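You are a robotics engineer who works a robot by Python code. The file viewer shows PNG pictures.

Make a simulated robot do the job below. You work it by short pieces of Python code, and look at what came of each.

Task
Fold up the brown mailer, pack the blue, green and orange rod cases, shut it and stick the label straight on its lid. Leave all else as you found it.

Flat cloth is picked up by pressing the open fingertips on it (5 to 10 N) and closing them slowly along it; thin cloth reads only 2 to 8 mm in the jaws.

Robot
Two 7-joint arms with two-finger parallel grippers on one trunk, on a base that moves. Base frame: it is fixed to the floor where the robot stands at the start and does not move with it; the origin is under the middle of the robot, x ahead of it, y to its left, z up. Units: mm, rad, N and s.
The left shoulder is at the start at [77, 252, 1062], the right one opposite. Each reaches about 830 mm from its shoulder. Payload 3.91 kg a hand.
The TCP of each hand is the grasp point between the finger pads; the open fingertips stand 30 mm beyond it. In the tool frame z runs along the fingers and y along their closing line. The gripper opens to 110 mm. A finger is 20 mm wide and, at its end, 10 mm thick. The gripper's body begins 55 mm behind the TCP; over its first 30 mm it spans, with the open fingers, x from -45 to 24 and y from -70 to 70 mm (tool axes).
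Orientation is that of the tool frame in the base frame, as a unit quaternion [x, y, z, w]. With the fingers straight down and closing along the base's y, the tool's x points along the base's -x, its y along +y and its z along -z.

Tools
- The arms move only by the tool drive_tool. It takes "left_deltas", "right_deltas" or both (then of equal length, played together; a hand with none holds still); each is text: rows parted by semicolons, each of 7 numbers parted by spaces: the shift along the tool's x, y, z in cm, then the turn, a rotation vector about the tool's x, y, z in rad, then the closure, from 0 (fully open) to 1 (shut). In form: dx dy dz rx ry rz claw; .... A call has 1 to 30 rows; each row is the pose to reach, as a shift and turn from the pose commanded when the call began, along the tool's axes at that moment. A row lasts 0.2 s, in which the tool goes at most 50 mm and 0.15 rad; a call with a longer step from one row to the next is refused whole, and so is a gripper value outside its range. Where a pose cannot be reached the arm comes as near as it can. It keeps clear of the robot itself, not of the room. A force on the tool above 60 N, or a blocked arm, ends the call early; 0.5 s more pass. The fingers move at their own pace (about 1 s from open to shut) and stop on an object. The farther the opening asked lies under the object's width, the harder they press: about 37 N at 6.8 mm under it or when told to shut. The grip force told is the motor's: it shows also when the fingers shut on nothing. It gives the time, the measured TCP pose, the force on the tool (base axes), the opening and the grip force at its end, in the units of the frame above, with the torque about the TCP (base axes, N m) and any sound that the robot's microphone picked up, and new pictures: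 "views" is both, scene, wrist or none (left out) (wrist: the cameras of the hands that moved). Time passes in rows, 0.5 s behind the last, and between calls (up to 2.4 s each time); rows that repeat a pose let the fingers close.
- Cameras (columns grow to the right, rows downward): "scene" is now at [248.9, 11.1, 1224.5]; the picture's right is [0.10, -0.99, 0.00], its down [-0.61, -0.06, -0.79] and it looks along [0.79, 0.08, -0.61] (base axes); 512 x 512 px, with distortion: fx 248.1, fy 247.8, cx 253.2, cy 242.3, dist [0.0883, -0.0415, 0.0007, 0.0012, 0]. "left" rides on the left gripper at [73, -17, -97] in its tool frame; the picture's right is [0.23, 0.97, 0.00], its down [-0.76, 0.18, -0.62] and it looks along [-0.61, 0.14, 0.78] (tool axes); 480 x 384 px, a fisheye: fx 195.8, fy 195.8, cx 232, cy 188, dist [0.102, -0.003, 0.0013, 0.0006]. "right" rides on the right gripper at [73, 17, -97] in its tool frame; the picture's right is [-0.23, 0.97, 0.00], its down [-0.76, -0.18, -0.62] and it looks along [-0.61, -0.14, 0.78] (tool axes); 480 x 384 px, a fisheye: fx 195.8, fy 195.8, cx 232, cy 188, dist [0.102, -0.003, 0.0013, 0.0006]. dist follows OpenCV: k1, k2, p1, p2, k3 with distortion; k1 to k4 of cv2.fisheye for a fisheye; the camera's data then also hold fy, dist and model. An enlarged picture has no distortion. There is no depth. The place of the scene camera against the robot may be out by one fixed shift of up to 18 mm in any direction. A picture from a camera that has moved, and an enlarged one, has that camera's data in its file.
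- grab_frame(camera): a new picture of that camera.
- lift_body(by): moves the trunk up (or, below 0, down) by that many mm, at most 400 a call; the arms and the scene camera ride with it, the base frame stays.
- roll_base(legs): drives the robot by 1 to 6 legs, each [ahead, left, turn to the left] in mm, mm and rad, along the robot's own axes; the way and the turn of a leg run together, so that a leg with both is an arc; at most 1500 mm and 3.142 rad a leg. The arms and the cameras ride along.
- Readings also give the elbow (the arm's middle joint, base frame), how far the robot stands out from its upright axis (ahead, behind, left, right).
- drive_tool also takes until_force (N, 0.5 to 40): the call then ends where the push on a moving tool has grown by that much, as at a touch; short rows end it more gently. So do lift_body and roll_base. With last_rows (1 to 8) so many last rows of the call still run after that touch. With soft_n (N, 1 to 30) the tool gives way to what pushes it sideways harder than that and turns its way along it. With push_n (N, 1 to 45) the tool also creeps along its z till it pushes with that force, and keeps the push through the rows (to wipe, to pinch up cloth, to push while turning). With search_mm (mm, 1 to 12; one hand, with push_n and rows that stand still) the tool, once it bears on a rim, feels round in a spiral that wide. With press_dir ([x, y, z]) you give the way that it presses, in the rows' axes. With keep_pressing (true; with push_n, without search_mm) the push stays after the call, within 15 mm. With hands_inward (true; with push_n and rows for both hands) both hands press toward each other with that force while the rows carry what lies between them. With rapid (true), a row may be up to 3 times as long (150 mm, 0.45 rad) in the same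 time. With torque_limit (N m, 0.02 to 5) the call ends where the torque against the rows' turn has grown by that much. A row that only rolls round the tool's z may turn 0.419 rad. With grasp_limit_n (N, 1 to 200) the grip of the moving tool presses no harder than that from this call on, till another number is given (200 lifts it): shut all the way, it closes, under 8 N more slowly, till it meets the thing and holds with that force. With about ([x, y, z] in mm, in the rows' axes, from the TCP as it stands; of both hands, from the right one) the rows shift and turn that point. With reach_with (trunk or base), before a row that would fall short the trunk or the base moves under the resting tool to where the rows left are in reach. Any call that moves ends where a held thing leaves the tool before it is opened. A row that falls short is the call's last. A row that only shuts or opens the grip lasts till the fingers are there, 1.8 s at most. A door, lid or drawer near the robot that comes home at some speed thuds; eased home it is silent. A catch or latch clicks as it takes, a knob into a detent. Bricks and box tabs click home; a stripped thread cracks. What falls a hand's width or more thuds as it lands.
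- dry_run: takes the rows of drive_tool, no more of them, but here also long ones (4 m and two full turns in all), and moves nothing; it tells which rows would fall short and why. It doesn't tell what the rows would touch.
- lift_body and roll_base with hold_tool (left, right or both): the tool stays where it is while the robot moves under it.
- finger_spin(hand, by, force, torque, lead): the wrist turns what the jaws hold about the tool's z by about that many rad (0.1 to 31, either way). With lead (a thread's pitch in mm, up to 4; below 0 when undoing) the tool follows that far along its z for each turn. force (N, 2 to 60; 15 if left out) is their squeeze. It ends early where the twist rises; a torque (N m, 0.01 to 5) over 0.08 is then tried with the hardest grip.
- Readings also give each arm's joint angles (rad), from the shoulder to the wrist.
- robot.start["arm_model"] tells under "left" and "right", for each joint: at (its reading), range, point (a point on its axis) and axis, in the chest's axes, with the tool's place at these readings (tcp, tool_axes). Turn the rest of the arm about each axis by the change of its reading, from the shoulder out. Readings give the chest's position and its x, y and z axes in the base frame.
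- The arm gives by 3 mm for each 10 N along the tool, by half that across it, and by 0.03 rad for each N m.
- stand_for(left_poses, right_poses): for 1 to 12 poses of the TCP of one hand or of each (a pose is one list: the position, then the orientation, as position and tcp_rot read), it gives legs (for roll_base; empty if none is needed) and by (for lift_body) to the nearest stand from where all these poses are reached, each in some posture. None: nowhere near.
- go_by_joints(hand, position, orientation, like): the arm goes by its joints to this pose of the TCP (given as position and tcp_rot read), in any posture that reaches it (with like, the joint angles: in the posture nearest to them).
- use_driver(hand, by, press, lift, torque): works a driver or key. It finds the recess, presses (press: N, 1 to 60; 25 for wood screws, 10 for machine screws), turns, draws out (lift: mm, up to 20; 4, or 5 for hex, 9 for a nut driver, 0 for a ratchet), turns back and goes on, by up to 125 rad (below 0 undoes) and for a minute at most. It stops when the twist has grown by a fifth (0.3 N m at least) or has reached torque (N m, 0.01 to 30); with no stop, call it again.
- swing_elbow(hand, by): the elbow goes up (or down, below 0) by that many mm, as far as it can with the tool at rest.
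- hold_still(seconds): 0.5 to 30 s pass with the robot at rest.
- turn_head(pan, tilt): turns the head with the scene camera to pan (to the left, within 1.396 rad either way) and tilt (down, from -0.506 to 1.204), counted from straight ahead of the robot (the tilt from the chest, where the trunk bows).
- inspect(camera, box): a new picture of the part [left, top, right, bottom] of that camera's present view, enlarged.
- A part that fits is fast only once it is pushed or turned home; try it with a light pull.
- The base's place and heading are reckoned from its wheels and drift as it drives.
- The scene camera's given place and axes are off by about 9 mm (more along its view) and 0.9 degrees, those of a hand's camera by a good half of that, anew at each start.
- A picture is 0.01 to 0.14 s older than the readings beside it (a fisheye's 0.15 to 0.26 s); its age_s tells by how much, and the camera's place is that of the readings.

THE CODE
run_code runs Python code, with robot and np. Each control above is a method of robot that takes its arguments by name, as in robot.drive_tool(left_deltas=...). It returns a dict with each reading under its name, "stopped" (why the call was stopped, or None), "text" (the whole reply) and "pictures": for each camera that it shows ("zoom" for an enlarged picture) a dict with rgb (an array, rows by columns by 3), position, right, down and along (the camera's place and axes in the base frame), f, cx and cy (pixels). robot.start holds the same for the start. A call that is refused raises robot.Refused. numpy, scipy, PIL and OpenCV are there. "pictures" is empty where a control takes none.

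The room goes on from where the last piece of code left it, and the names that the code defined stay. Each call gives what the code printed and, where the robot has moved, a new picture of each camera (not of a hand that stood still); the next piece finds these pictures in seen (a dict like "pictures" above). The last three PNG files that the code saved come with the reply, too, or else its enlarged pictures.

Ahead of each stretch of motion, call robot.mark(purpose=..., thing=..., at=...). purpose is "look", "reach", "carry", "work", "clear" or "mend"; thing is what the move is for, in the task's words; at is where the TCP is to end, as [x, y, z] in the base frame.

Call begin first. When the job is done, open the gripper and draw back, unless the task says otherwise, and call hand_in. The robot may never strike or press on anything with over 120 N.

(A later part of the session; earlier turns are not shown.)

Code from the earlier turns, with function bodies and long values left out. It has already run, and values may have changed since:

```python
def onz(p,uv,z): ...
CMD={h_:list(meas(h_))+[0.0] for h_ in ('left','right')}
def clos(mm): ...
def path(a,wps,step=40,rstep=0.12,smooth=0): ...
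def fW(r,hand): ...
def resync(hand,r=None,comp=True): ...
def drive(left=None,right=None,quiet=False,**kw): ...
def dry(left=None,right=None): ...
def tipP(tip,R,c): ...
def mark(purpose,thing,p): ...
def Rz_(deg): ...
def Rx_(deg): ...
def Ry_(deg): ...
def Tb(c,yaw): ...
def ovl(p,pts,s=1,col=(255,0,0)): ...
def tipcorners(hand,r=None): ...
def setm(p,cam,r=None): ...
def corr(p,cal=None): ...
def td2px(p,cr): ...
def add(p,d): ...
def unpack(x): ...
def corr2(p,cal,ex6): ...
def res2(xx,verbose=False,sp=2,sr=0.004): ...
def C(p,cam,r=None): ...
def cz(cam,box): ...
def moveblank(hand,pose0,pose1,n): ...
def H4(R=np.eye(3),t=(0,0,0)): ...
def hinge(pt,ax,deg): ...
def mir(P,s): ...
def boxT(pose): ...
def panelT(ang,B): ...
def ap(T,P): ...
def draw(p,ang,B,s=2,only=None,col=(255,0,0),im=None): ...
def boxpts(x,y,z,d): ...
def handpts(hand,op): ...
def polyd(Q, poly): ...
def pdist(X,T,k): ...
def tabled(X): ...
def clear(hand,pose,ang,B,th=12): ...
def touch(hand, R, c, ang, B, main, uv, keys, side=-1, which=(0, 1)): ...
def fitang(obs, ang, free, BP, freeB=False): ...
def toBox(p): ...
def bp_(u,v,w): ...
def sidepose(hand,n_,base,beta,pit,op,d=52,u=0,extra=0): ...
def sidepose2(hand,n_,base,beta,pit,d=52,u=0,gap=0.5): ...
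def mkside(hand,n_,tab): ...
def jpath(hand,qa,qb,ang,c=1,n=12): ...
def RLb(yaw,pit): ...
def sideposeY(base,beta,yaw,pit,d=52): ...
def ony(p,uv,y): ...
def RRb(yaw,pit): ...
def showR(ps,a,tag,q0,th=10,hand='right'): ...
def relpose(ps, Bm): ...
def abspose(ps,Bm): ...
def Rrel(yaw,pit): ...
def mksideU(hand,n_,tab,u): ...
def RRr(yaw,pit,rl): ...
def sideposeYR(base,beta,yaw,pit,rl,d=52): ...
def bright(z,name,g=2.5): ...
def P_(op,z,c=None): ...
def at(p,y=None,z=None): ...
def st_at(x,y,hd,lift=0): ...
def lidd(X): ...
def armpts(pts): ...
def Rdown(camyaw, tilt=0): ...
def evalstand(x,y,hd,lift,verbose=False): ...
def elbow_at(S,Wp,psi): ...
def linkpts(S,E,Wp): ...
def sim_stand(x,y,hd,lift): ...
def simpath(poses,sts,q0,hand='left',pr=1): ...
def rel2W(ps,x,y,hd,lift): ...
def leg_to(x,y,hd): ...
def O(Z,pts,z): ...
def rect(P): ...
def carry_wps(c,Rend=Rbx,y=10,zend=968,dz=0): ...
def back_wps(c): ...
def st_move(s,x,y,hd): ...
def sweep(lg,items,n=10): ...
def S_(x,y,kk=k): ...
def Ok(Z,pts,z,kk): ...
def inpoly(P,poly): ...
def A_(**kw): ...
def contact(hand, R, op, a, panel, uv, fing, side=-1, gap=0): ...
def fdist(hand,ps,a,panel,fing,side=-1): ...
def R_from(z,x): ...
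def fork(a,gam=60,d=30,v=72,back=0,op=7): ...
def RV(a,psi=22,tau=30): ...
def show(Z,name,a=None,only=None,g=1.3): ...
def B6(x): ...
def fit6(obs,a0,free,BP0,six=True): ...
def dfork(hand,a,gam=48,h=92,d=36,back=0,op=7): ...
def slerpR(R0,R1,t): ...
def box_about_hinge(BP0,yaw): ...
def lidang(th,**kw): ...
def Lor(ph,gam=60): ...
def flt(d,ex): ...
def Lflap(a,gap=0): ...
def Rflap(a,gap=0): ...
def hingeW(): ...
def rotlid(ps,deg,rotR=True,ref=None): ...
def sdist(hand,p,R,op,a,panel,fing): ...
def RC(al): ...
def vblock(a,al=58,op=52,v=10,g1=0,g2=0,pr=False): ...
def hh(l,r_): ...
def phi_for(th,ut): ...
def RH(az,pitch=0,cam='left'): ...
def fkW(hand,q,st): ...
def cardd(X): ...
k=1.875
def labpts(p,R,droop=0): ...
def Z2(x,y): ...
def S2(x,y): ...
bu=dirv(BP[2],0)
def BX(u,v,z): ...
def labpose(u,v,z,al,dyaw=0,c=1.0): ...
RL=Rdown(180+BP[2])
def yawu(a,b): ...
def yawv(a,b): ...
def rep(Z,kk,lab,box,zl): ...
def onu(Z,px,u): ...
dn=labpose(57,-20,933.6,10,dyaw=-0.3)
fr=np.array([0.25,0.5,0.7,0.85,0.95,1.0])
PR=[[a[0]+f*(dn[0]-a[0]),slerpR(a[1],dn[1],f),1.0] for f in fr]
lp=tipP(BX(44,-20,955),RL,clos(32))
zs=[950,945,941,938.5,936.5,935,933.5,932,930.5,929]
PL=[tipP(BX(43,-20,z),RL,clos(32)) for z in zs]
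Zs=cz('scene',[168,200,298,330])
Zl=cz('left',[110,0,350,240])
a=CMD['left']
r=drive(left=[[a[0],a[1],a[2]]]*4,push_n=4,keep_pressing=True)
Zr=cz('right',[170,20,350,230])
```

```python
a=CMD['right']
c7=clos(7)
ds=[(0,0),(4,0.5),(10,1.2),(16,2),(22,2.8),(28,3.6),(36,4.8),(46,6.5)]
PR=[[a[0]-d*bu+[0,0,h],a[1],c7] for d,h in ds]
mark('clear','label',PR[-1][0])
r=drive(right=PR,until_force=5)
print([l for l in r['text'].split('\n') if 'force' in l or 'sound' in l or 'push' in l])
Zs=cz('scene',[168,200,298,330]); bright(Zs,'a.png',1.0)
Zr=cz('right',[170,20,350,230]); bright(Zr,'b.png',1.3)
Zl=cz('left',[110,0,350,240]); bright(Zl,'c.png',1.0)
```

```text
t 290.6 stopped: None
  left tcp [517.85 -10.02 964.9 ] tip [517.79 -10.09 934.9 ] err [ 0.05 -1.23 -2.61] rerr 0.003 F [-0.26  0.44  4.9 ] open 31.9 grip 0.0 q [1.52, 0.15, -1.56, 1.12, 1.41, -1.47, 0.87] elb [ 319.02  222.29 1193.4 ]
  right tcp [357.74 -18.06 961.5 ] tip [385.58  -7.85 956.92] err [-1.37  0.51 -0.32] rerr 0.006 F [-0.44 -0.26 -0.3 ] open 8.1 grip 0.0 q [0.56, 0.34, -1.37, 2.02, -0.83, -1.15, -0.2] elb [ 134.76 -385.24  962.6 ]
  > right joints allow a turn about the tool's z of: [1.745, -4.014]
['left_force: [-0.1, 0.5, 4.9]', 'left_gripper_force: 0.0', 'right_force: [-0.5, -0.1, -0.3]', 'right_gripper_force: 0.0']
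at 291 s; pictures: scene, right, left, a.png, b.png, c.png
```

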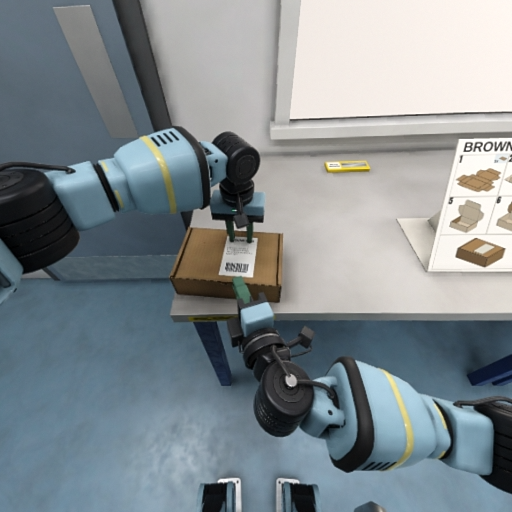

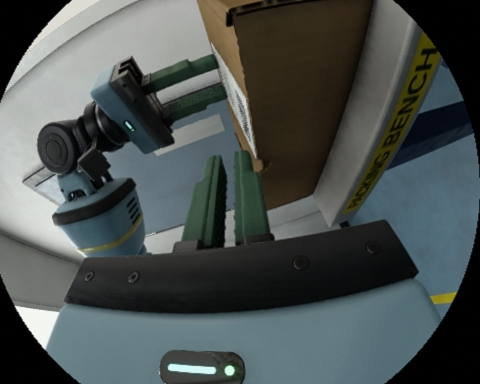

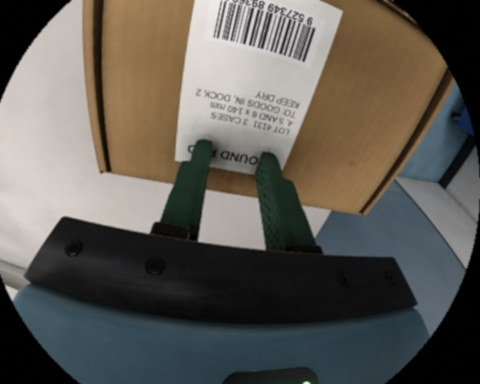

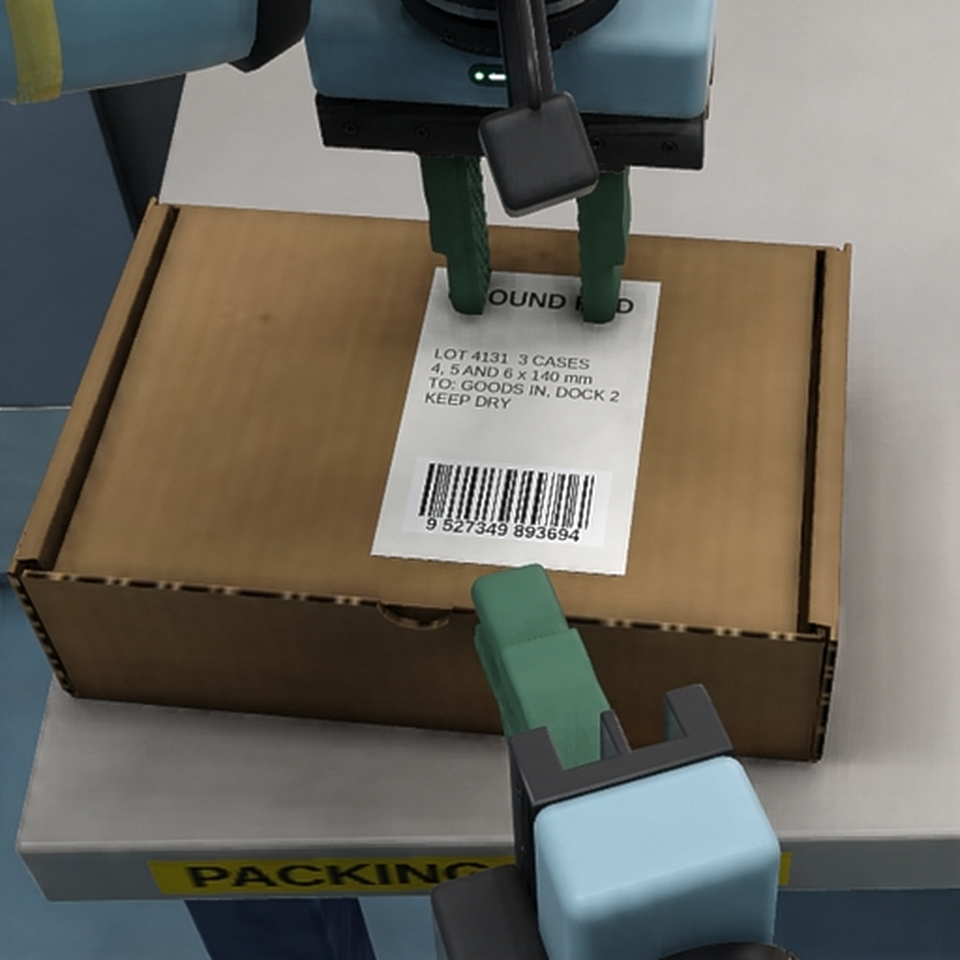

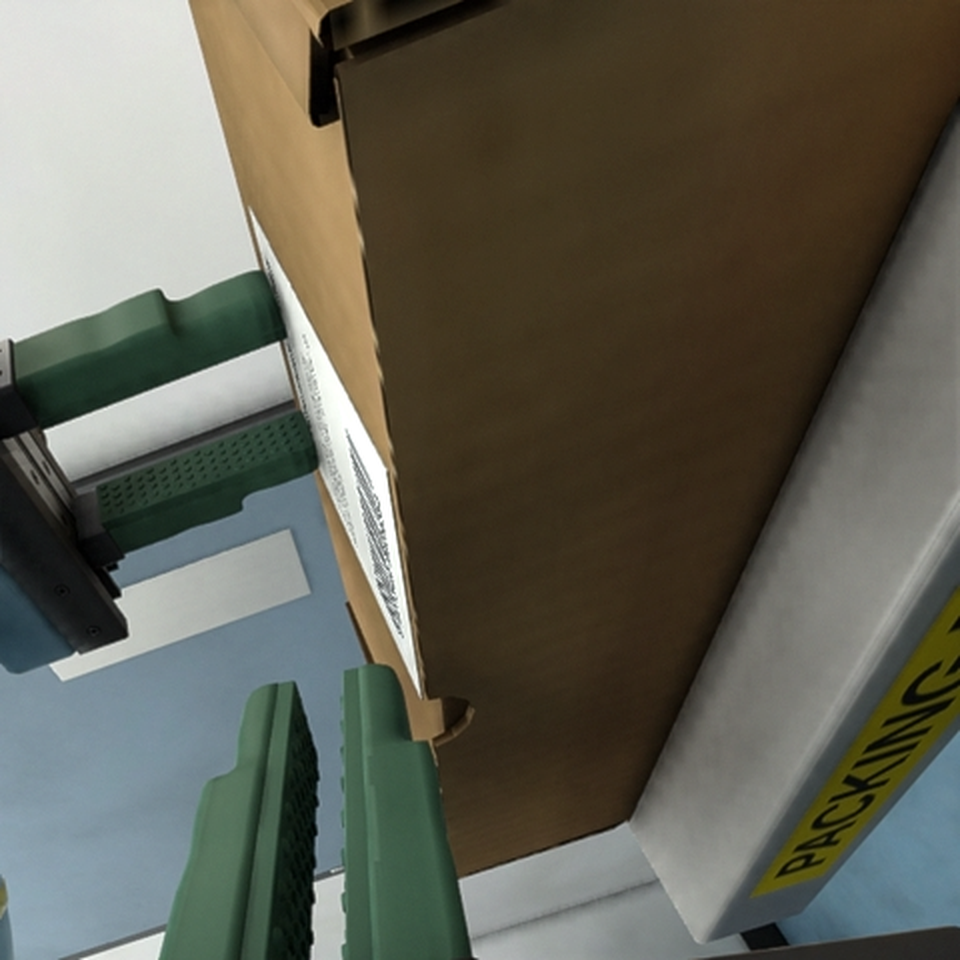

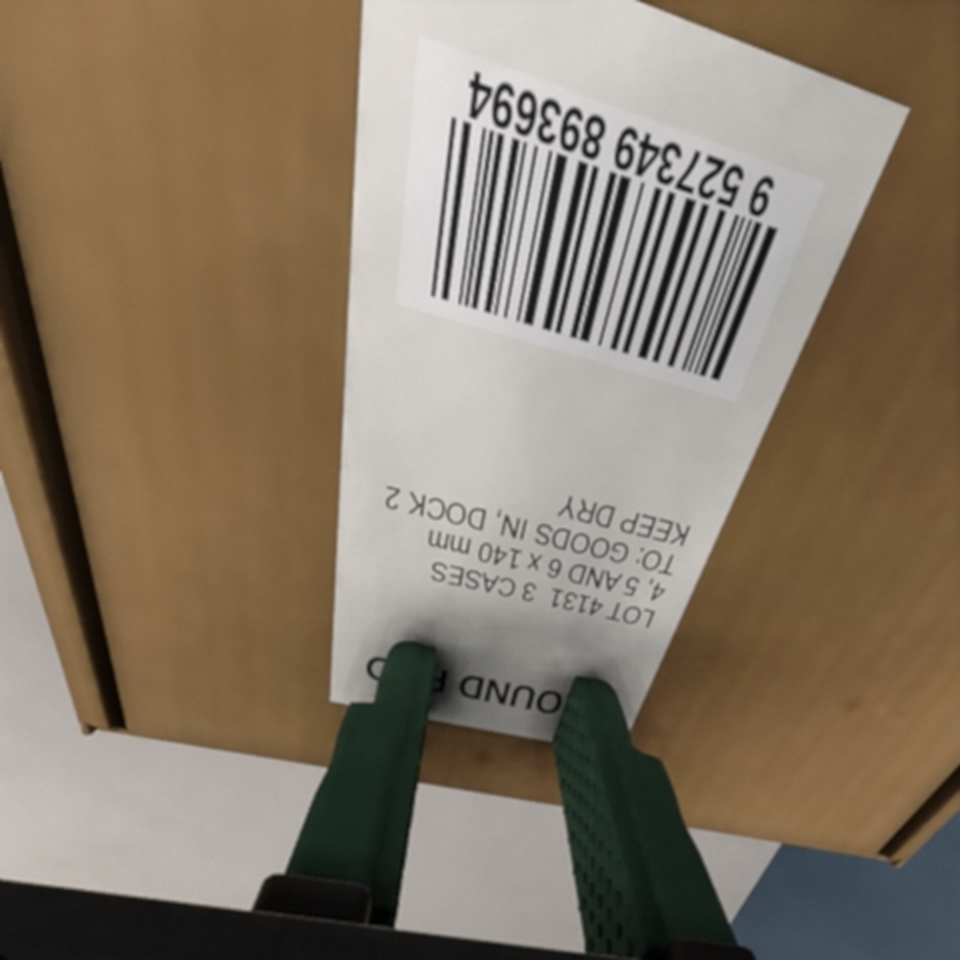

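```python
rep(Zs,k,[(625,576),(660,282),(436,267),(371,554)],[(836,641),(851,245),(154,199),(6,574)],[933.5,934,934,933.5])
E=onz(Zs,np.array([[179,209],[814,250],[799,627],[60,565]])/k,934); print('lid',E, yawv(E[1],E[0]), yawu(E[2],E[1]), yawu(E[3],E[0]))
```

```text
label [[411.8, -38.7, 933.5], [529.0, -48.7, 934.0], [535.8, 27.8, 934.0], [419.3, 37.6, 933.5]]
box [[387.9, -99.5, 937.0], [543.3, -113.8, 937.0], [565.5, 129.4, 937.0], [409.4, 144.6, 937.0]]
label yaw [-4.86 -4.83 -5.57 -5.12] -5.09 box yaw [-5.26 -5.56 -5.03 -5.22] -5.27
label uv [[-59.3, -59.8], [58.2, -58.7], [57.8, 18.1], [-59.1, 16.9]] c [476.55  15.21 937.  ]
lid [[ 563.57  120.84  934.  ]
 [ 543.82 -101.38  934.  ]
 [ 394.32  -89.37  934.  ]
 [ 414.62  130.4   934.  ]] -5.079408942328602 -4.590964479865117 -3.672360804608843
at 291 s; pictures: none, as the robot has not moved
```

```python
a=CMD['right']
e=tipP([345,-170,1030],RH(22,14,'right'),0.0)
PR=path(a,[tipP([365,-45,985],a[1],0.6),e],step=35,smooth=1)
dry(right=PR)
mark('clear','label',e[0])
r=drive(right=PR)
resync('left'); a=CMD['left']
mark('work','label',a[0])
r=drive(left=[[a[0],a[1],a[2]]]*5,push_n=12)
print([l for l in r['text'].split('\n') if 'force' in l or 'sound' in l or 'push' in l or 'hear' in l])
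Zs=cz('scene',[168,200,298,330]); bright(Zs,'a.png',1.0)
```

```text
DRY: right hand would fall short: row 6 (row 6: joint 4 at its end (1 is at the shoulder); short by 32.0 mm and 0.035 rad; the last pose is in reach with the trunk moved by -500.0 mm; with reach_with the robot looks for a place from which the rows are in reach)
t 292.2 stopped: None
  left tcp [517.94  -9.99 964.9 ] tip [517.89 -10.06 934.9 ] err [ 0.14 -1.19 -2.61] rerr 0.003 F [-0.18  0.79  3.6 ] open 31.9 grip 0.0 q [1.52, 0.15, -1.56, 1.11, 1.41, -1.47, 0.87] elb [ 320.92  225.54 1191.3 ]
  right tcp [ 322.76 -151.78 1025.9 ] tip [ 349.9  -140.81 1019.32] err [  4.75  29.12 -11.36] rerr 0.029 F [-0.7   0.17 -0.2 ] open 109.4 grip 0.1 q [0.57, 0.82, -1.3, 2.51, -0.61, -1.17, -0.29] elb [ 106.04 -526.8  1033.6 ]
  > right hand out of reach, approached as far as the arm can: row 6 (row 6: joint 4 at its end (1 is at the shoulder); short by 30.0 mm and 0.035 rad)
  > right joints allow a turn about the tool's z of: [3.142, -3.665]
t 293.4 stopped: None
  left tcp [517.85 -10.02 964.6 ] tip [517.91 -10.07 934.6 ] err [-0.12  0.08  0.78] rerr 0.004 F [-1.42  2.14 13.1 ] open 31.9 grip 0.0 q [1.52, 0.15, -1.56, 1.11, 1.4, -1.47, 0.87] elb [ 318.15  223.79 1186.7 ]
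  right tcp [ 322.79 -152.73 1025.  ] tip [ 349.96 -141.84 1018.45] err [  4.77  28.18 -12.26] rerr 0.030 F [ 0.55 -0.33 -0.7 ] open 109.4 grip 0.1 q [0.57, 0.82, -1.3, 2.5, -0.61, -1.17, -0.29] elb [ 106.04 -526.8  1033.6 ]
  > left joints allow a turn about the tool's z of: [3.84, -2.094]
['left_force: [-0.6, 2.5, 13.1]', 'left_mean force: [-1.0, 2.12, 10.67]', 'left_gripper_force: 0.0', 'right_force: [0.4, -0.5, -0.7]', 'right_mean force: [0.05, -0.09, 0.12]', 'right_gripper_force: 0.1']
at 293 s; pictures: scene, right, a.png
```

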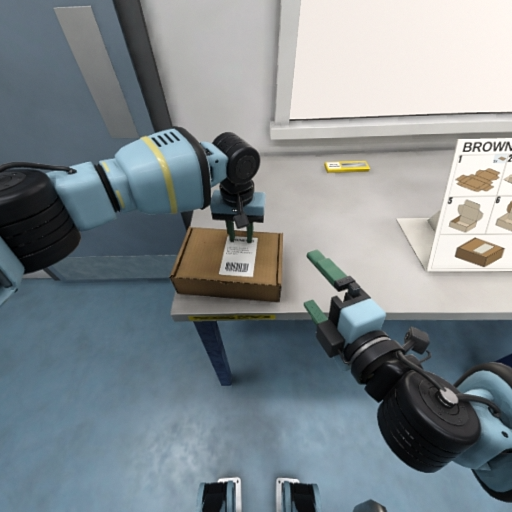

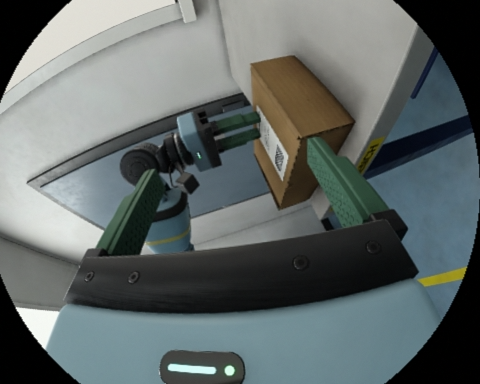

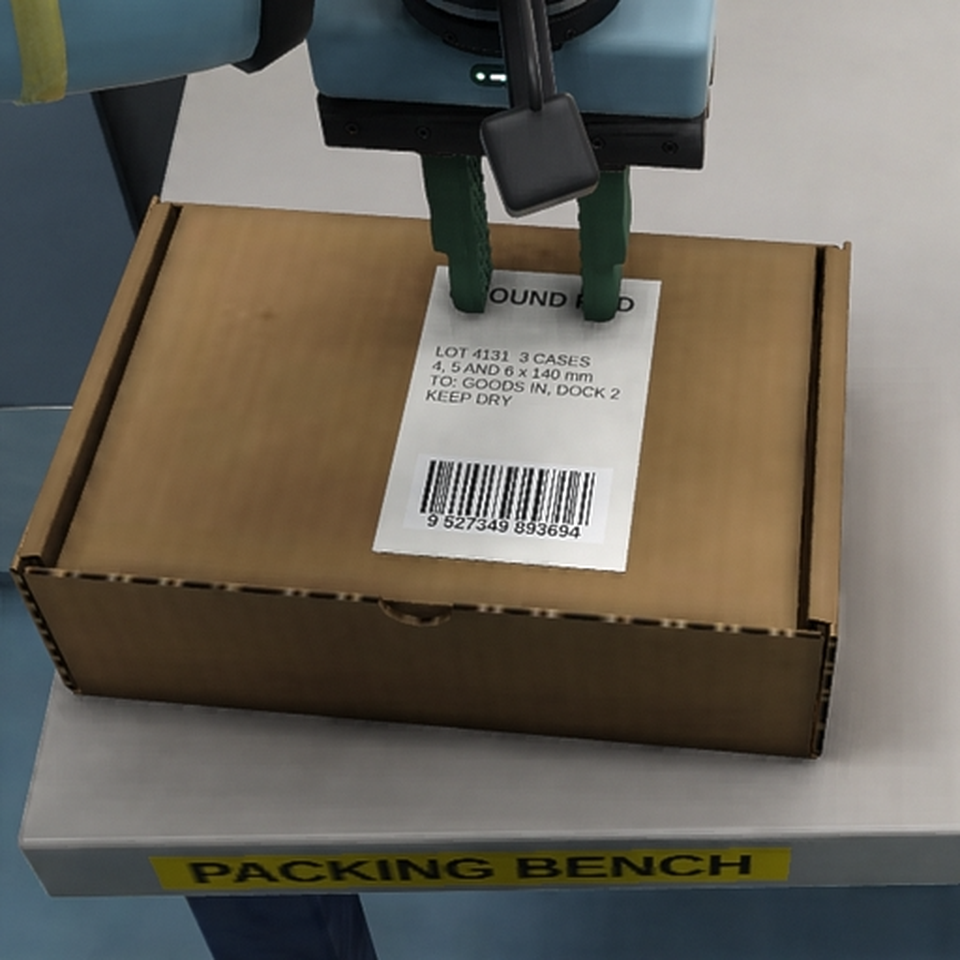

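```python
resync('right'); CMD['right'][2]=0.0
c=clos(32)
PL=[tipP(BX(43,-20,936),RL,c),tipP(BX(38,-20,942),RL,c),tipP(BX(21,-20,945),RL,c),tipP(BX(4,-20,942),RL,c),tipP(BX(0,-20,937),RL,c),tipP(BX(0,-20,934),RL,c),tipP(BX(0,-20,931.3),RL,c)]+[tipP(BX(0,-20,931.3),RL,c)]*2
mark('work','label',PL[-1][0])
r=drive(left=PL)
print([l for l in r['text'].split('\n') if 'force' in l or 'sound' in l or 'push' in l or 'hear' in l])
Zs=cz('scene',[168,200,298,330]); bright(Zs,'a.png',1.0)
Zr=cz('right',[220,40,380,220]); bright(Zr,'b.png',1.3)
```

```text
t 295.3 stopped: None
  left tcp [474.07  -3.18 964.6 ] tip [474.13  -3.17 934.6 ] err [-0.85  2.03  3.3 ] rerr 0.003 F [-1.37  1.42  7.  ] open 31.8 grip 0.2 q [1.5, 0.25, -1.56, 1.36, 1.37, -1.49, 1.02] elb [ 312.93  258.6  1185.4 ]
  right tcp [ 323.18 -152.05 1024.7 ] tip [ 350.34 -141.1  1018.21] err [ 0.39  0.68 -0.3 ] rerr 0.003 F [-0.58 -0.74  0.3 ] open 109.4 grip 0.0 q [0.57, 0.82, -1.3, 2.5, -0.61, -1.17, -0.29] elb [ 106.04 -526.8  1033.6 ]
  > left joints allow a turn about the tool's z of: [4.014, -2.269]
['left_force: [-0.8, 1.8, 7.0]', 'left_mean force: [0.41, 2.07, 6.43]', 'left_gripper_force: 0.2', 'right_force: [-0.8, -0.5, 0.3]', 'right_mean force: [0.01, -0.18, 0.02]', 'right_gripper_force: 0.0']
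at 295 s; pictures: scene, left, a.png, b.png
```

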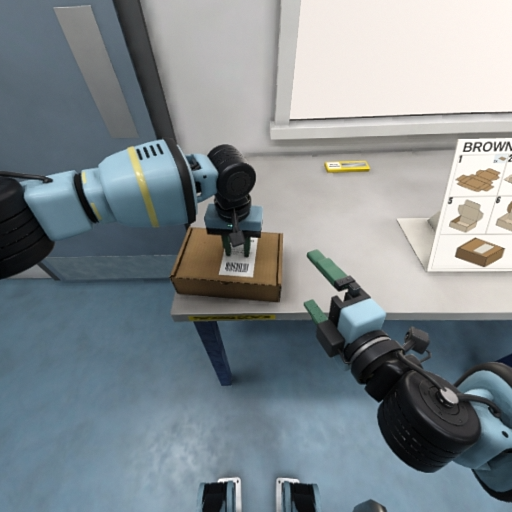

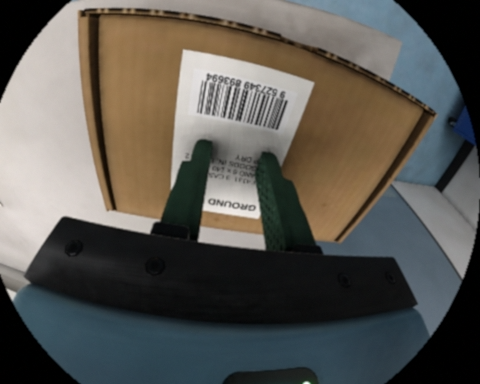

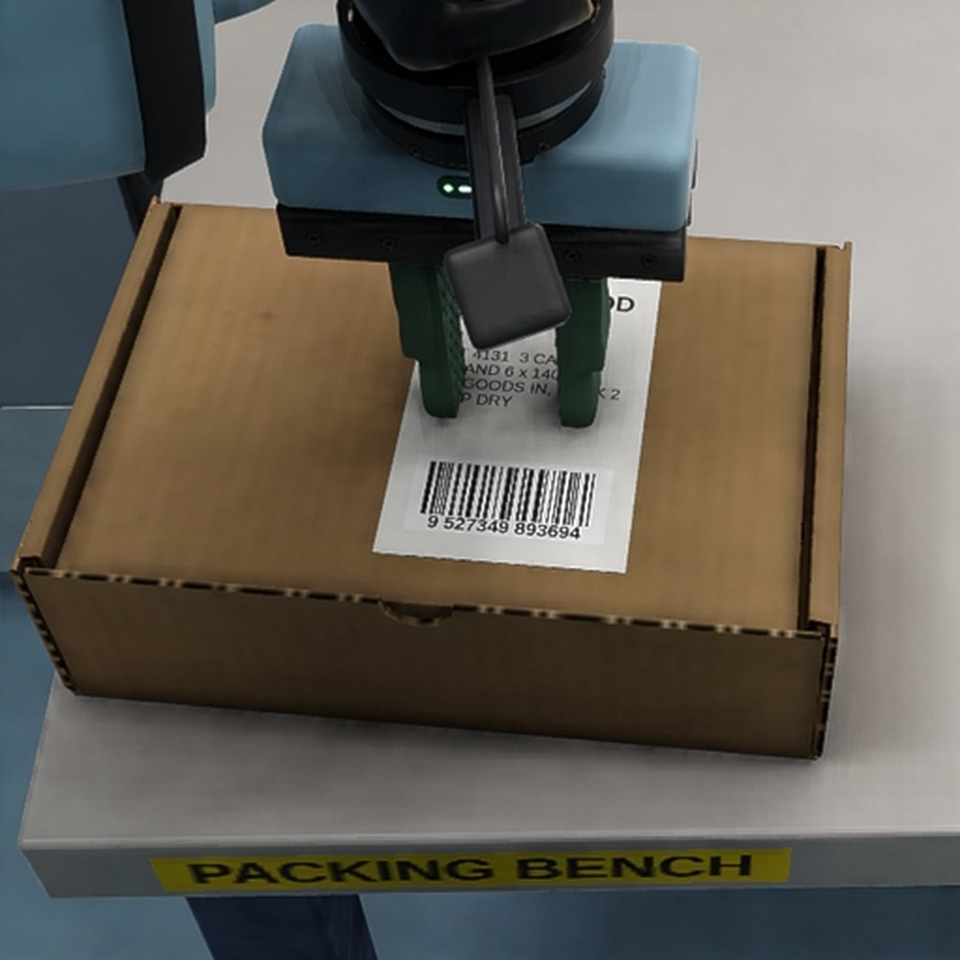

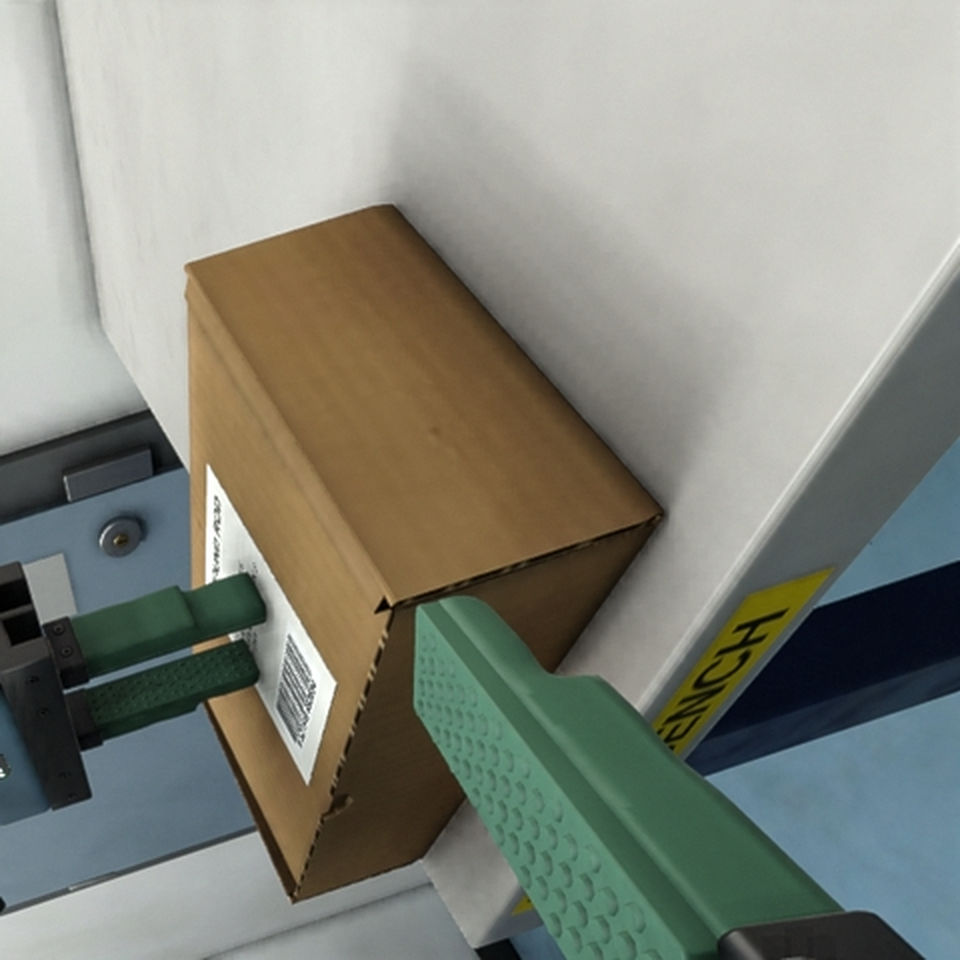

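```python
PL=[tipP(BX(0,-20,929.5),RL,c)]*3+[tipP(BX(0,-20,936),RL,c),tipP(BX(-5,-20.5,942),RL,c),tipP(BX(-21,-21,945),RL,c),tipP(BX(-38,-21.5,942),RL,c),tipP(BX(-42,-22,937),RL,c),tipP(BX(-42,-22,933.5),RL,c)]+[tipP(BX(-42,-22,929.7),RL,c)]*3
mark('work','label',PL[-1][0])
r=drive(left=PL)
print([l for l in r['text'].split('\n') if 'force' in l or 'sound' in l or 'push' in l or 'hear' in l])
Zs=cz('scene',[168,200,298,330]); bright(Zs,'a.png',1.0)
Zr=cz('right',[220,40,380,220]); bright(Zr,'b.png',1.3)
```

```text
t 297.8 stopped: None
  left tcp [431.43  -2.1  962.2 ] tip [431.49  -2.15 932.2 ] err [-1.49  1.15  2.5 ] rerr 0.003 F [-1.06  1.74  8.9 ] open 31.9 grip 0.1 q [1.5, 0.32, -1.58, 1.57, 1.36, -1.49, 1.16] elb [ 311.98  278.47 1185.4 ]
  right tcp [ 323.66 -153.37 1026.4 ] tip [ 350.82 -142.42 1019.91] err [ 0.87 -0.64  1.4 ] rerr 0.003 F [-0.5  -0.39 -0.6 ] open 109.4 grip 0.0 q [0.58, 0.82, -1.3, 2.51, -0.61, -1.17, -0.29] elb [ 106.04 -526.8  1033.6 ]
  > left joints allow a turn about the tool's z of: [4.189, -1.92]
['left_force: [-0.4, 2.0, 8.9]', 'left_mean force: [-0.37, 1.43, 8.27]', 'left_gripper_force: 0.1', 'right_force: [-0.6, -0.2, -0.6]', 'right_mean force: [0.23, -0.08, 0.04]', 'right_gripper_force: 0.0']
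at 298 s; pictures: scene, left, a.png, b.png
```

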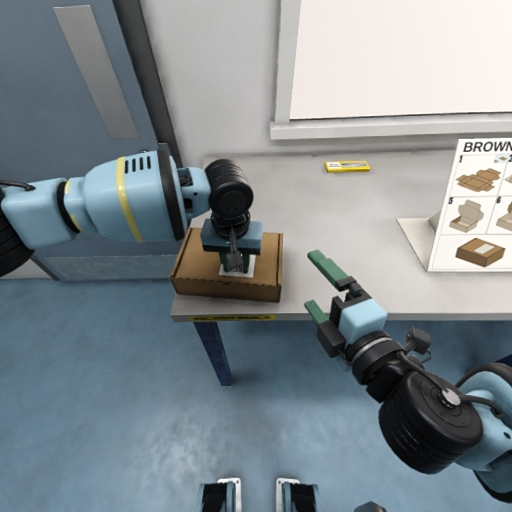

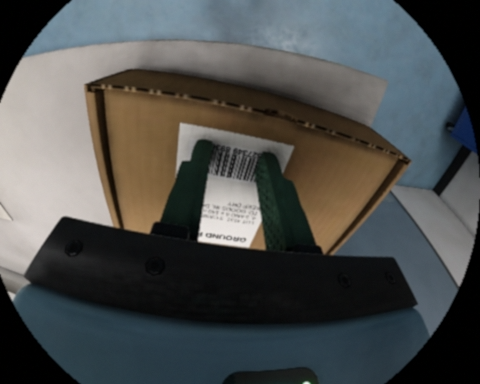

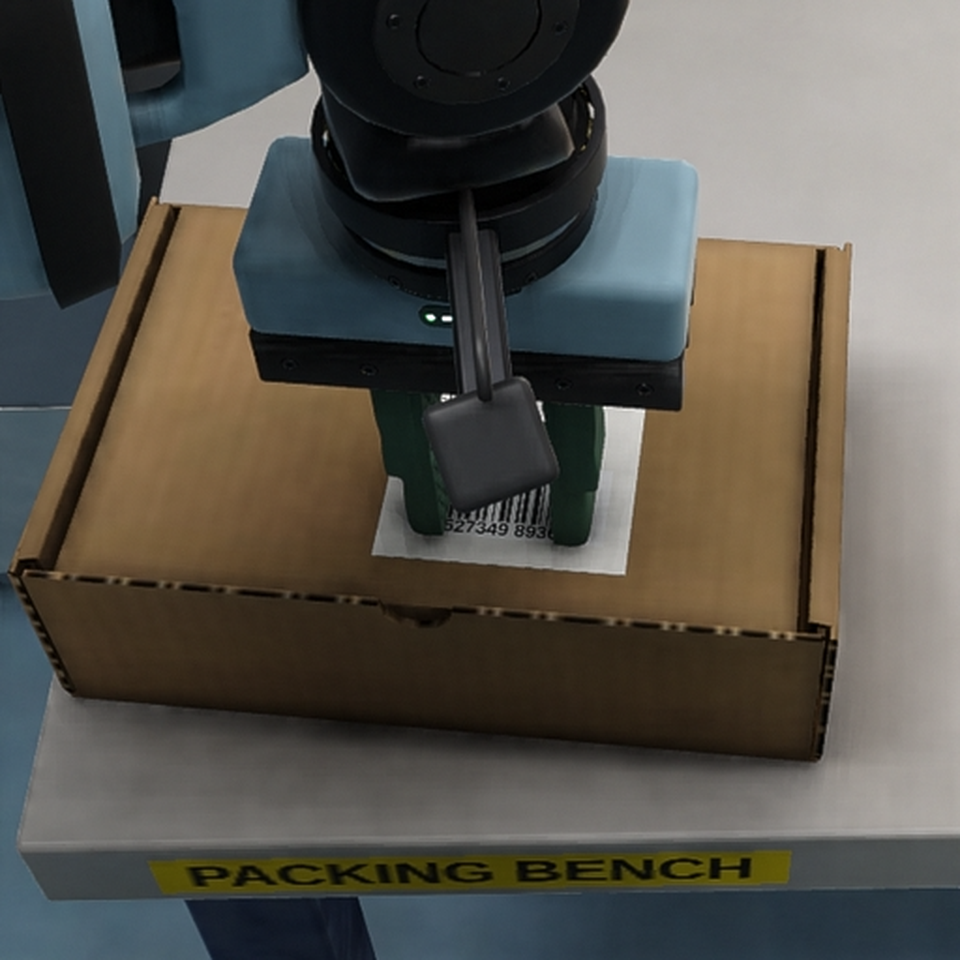

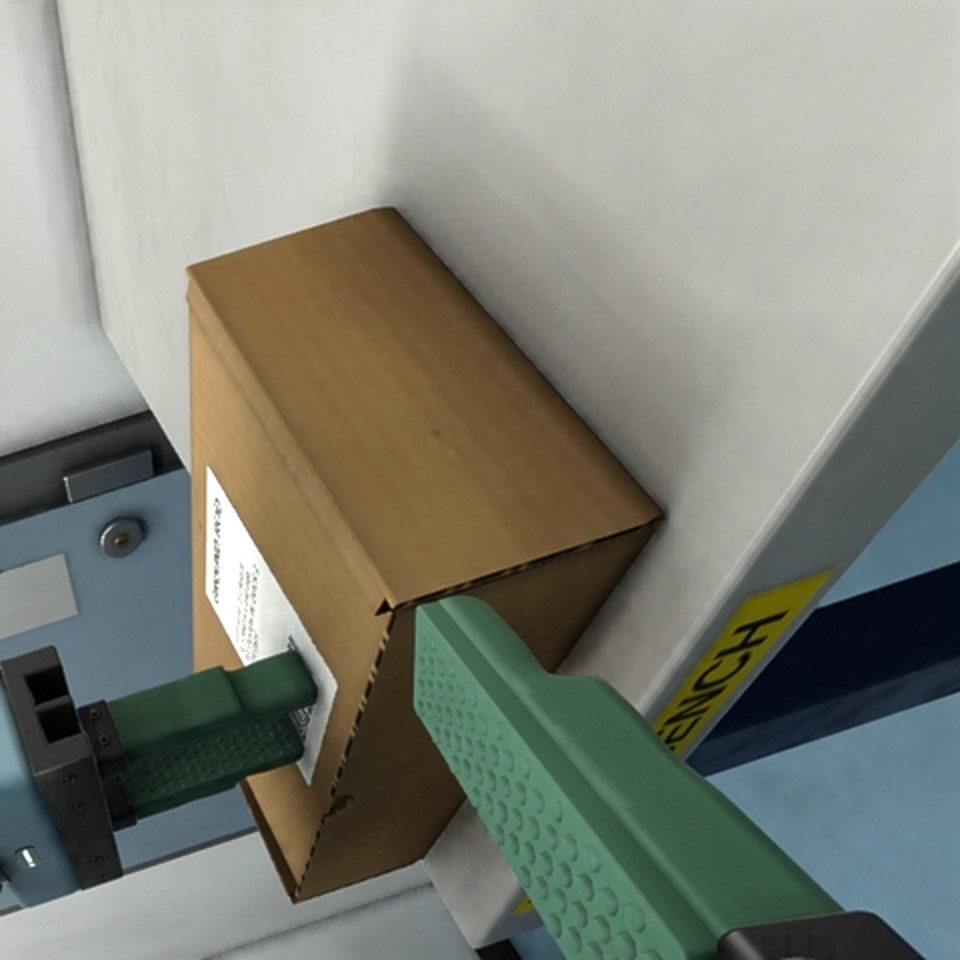

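```python
mark('work','label',tipP(BX(-36,-22,932),RL,c)[0])
r=drive(left=[tipP(BX(-42,-22,928),RL,c)]*3); 
r=drive(left=[tipP(BX(-42,-22,932),RL,c)]*2)
Z0=cz('scene',[168,200,298,330]); Zr0=cz('right',[220,40,380,220])
a=CMD['left']
r=drive(left=[[a[0]+d*bu,a[1],a[2]] for d in (2,4,6)],push_n=2.5)
print([l for l in r['text'].split('\n') if 'force' in l or 'sound' in l or 'push' in l or 'hear' in l])
Zs=cz('scene',[168,200,298,330]); bright(Zs,'a.png',1.0); bright(Z0,'c.png',1.0)
Zr=cz('right',[220,40,380,220]); bright(Zr,'b.png',1.3)
```

```text
t 298.5 stopped: None
  left tcp [431.33  -2.13 962.  ] tip [431.46  -2.18 932.  ] err [-1.58  1.12  4.  ] rerr 0.005 F [-2.22  1.43 13.2 ] open 31.9 grip 0.0 q [1.5, 0.32, -1.58, 1.57, 1.36, -1.49, 1.16] elb [ 311.98  278.47 1185.4 ]
  right tcp [ 323.4  -153.25 1026.3 ] tip [ 350.58 -142.36 1019.75] err [ 0.62 -0.52  1.3 ] rerr 0.000 F [-0.03 -0.22 -0.1 ] open 109.4 grip 0.0 q [0.58, 0.82, -1.3, 2.51, -0.61, -1.17, -0.29] elb [ 109.37 -522.5  1031.2 ]
  > left joints allow a turn about the tool's z of: [4.189, -1.92]
t 299.1 stopped: None
  left tcp [431.43  -2.1  962.3 ] tip [431.48  -2.09 932.3 ] err [-1.49  1.15  0.3 ] rerr 0.003 F [-0.38  0.18  4.2 ] open 31.9 grip 0.1 q [1.5, 0.32, -1.58, 1.57, 1.36, -1.49, 1.16] elb [ 311.98  278.47 1185.4 ]
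  right tcp [ 324.01 -153.45 1026.5 ] tip [ 351.17 -142.5  1020.01] err [ 1.22 -0.73  1.5 ] rerr 0.003 F [ 0.56 -0.65 -0.2 ] open 109.4 grip 0.1 q [0.58, 0.82, -1.3, 2.51, -0.61, -1.17, -0.29] elb [ 109.37 -522.5  1031.2 ]
  > left joints allow a turn about the tool's z of: [4.189, -1.92]
t 300.0 stopped: None
  left tcp [437.68  -2.91 963.1 ] tip [437.62  -2.91 933.1 ] err [-1.21  0.91  1.1 ] rerr 0.003 F [-1.77 -0.11  1.8 ] open 31.9 grip 0.0 q [1.5, 0.31, -1.58, 1.54, 1.36, -1.49, 1.14] elb [ 310.51  274.32 1186.1 ]
  right tcp [ 324.04 -153.55 1026.8 ] tip [ 351.21 -142.6  1020.31] err [ 1.26 -0.82  1.8 ] rerr 0.003 F [ 0.09 -1.14 -0.2 ] open 109.4 grip 0.0 q [0.58, 0.82, -1.3, 2.51, -0.61, -1.17, -0.29] elb [ 109.37 -522.5  1031.2 ]
  > left joints allow a turn about the tool's z of: [4.014, -1.92]
['left_force: [-1.7, 0.5, 1.8]', 'left_gripper_force: 0.0', 'right_force: [-0.3, -1.1, -0.2]', 'right_gripper_force: 0.0']
at 300 s; pictures: scene, left, a.png, c.png, b.png
```

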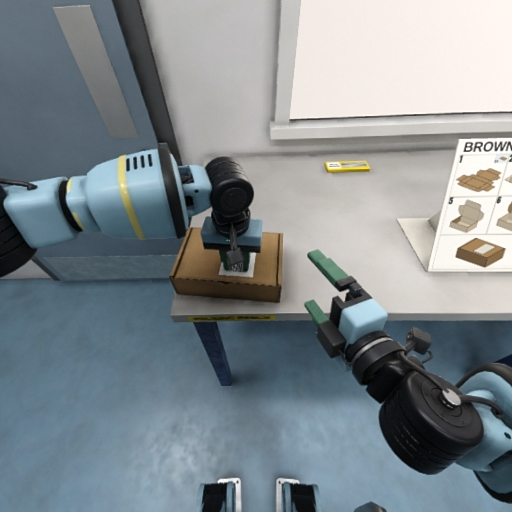

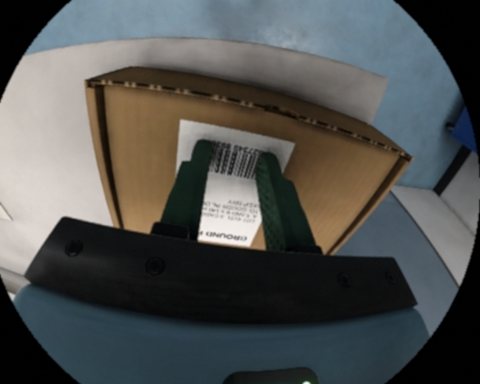

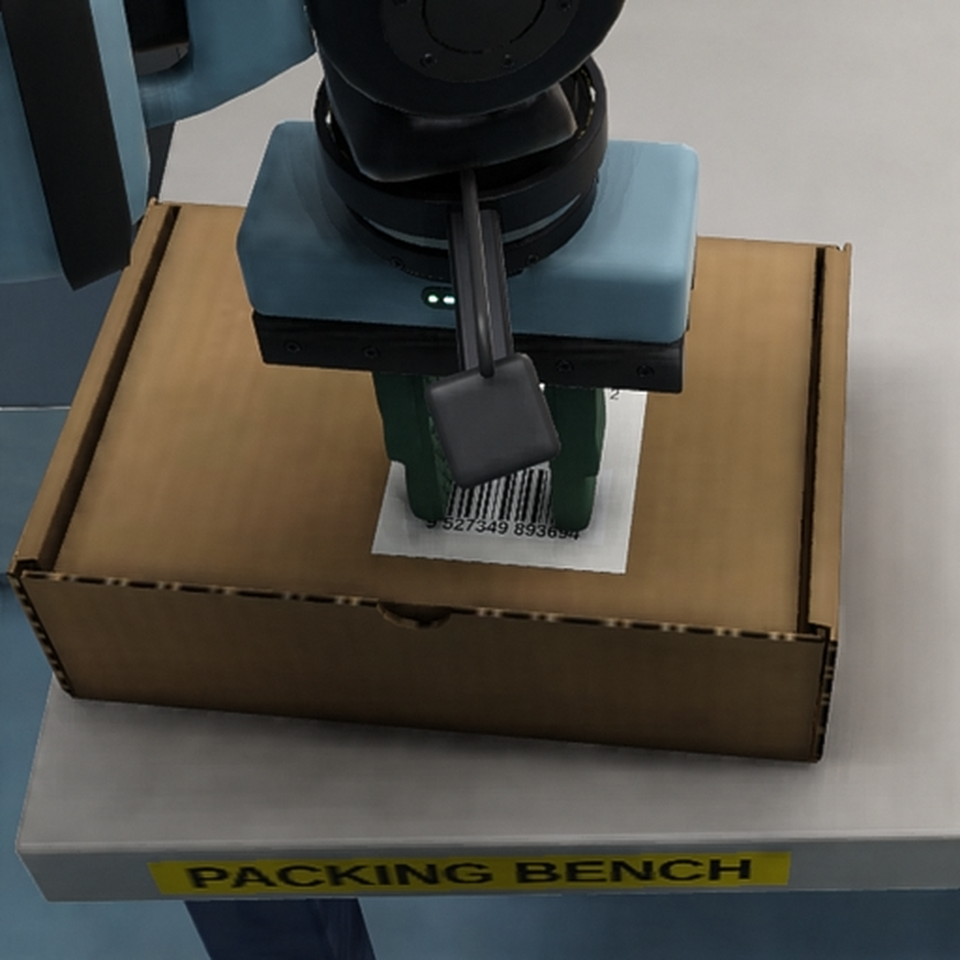

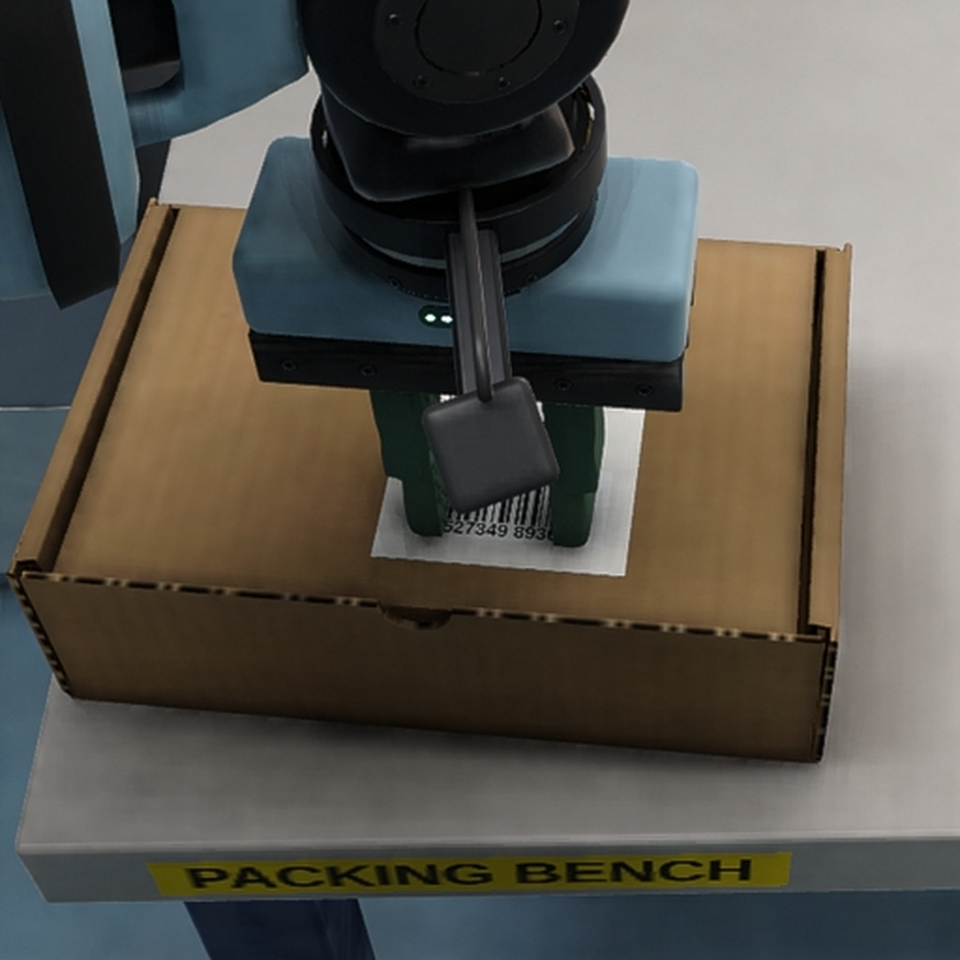

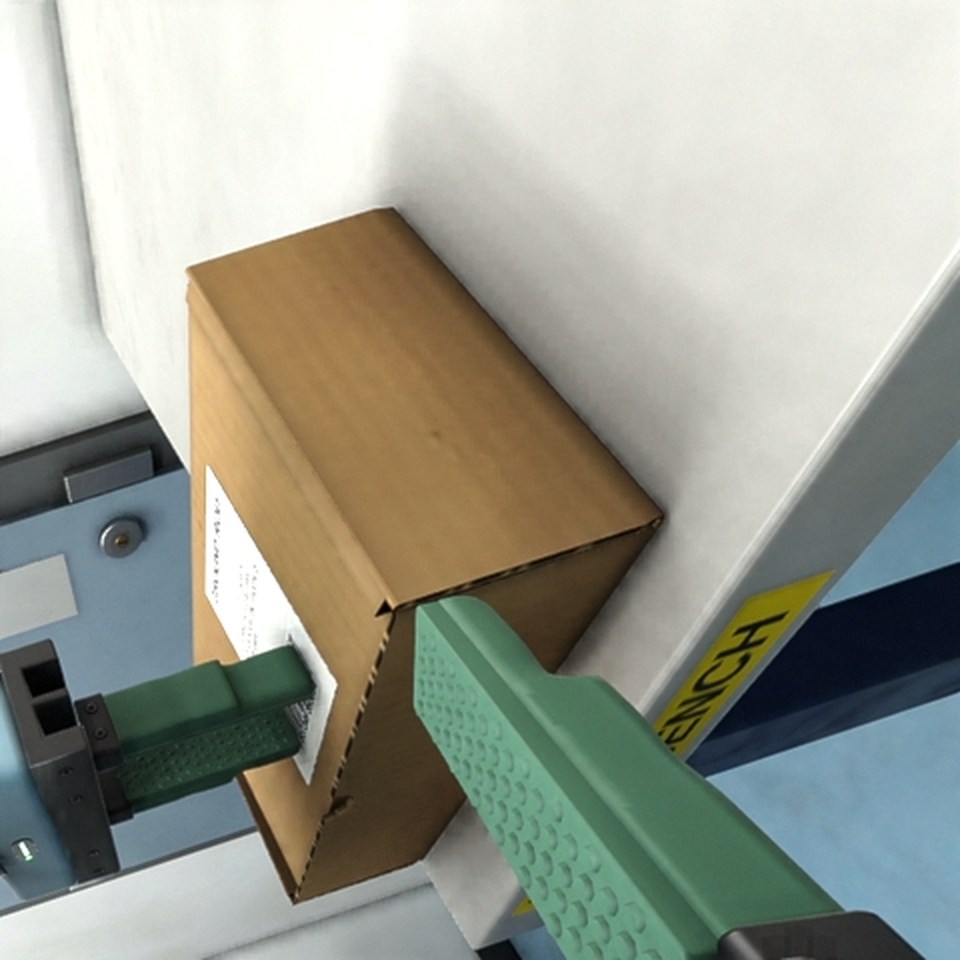

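```python
a=CMD['left']
e=tipP([370,150,1060],RL,0.0)
PL=path(a,[[a[0]+[0,0,22],a[1],a[2]],tipP([420,40,1020],RL,0.3),e],step=38,smooth=1)
d=dry(left=PL)
if 'every row' in d['text']:
    mark('clear','mailer',e[0])
    r=drive(left=PL)
    Zs=cz('scene',[168,200,298,330]); bright(Zs,'a.png',1.0)
    Zr=cz('right',[220,40,380,220]); bright(Zr,'b.png',1.3)
    Zl=cz('left',[60,70,260,250]); bright(Zl,'c.png',1.0)
```

```text
DRY: every row is in reach
t 302.1 stopped: None
  left tcp [ 371.67  149.83 1090.2 ] tip [ 371.75  149.72 1060.2 ] err [ 1.67 -0.17  0.2 ] rerr 0.010 F [0.85 0.31 0.  ] open 110.2 grip 0.1 q [1.65, 0.82, -1.41, 2.05, 1.58, -1.69, 1.12] elb [ 240.87  425.94 1243.4 ]
  right tcp [ 324.17 -153.61 1026.4 ] tip [ 351.34 -142.66 1019.91] err [ 1.38 -0.88  1.4 ] rerr 0.003 F [-0.5  -0.08  0.2 ] open 109.4 grip 0.0 q [0.58, 0.82, -1.3, 2.51, -0.61, -1.17, -0.29] elb [ 111.64 -528.16 1035.6 ]
  > left joints allow a turn about the tool's z of: [4.014, -1.745]
at 302 s; pictures: scene, left, a.png, b.png, c.png
```

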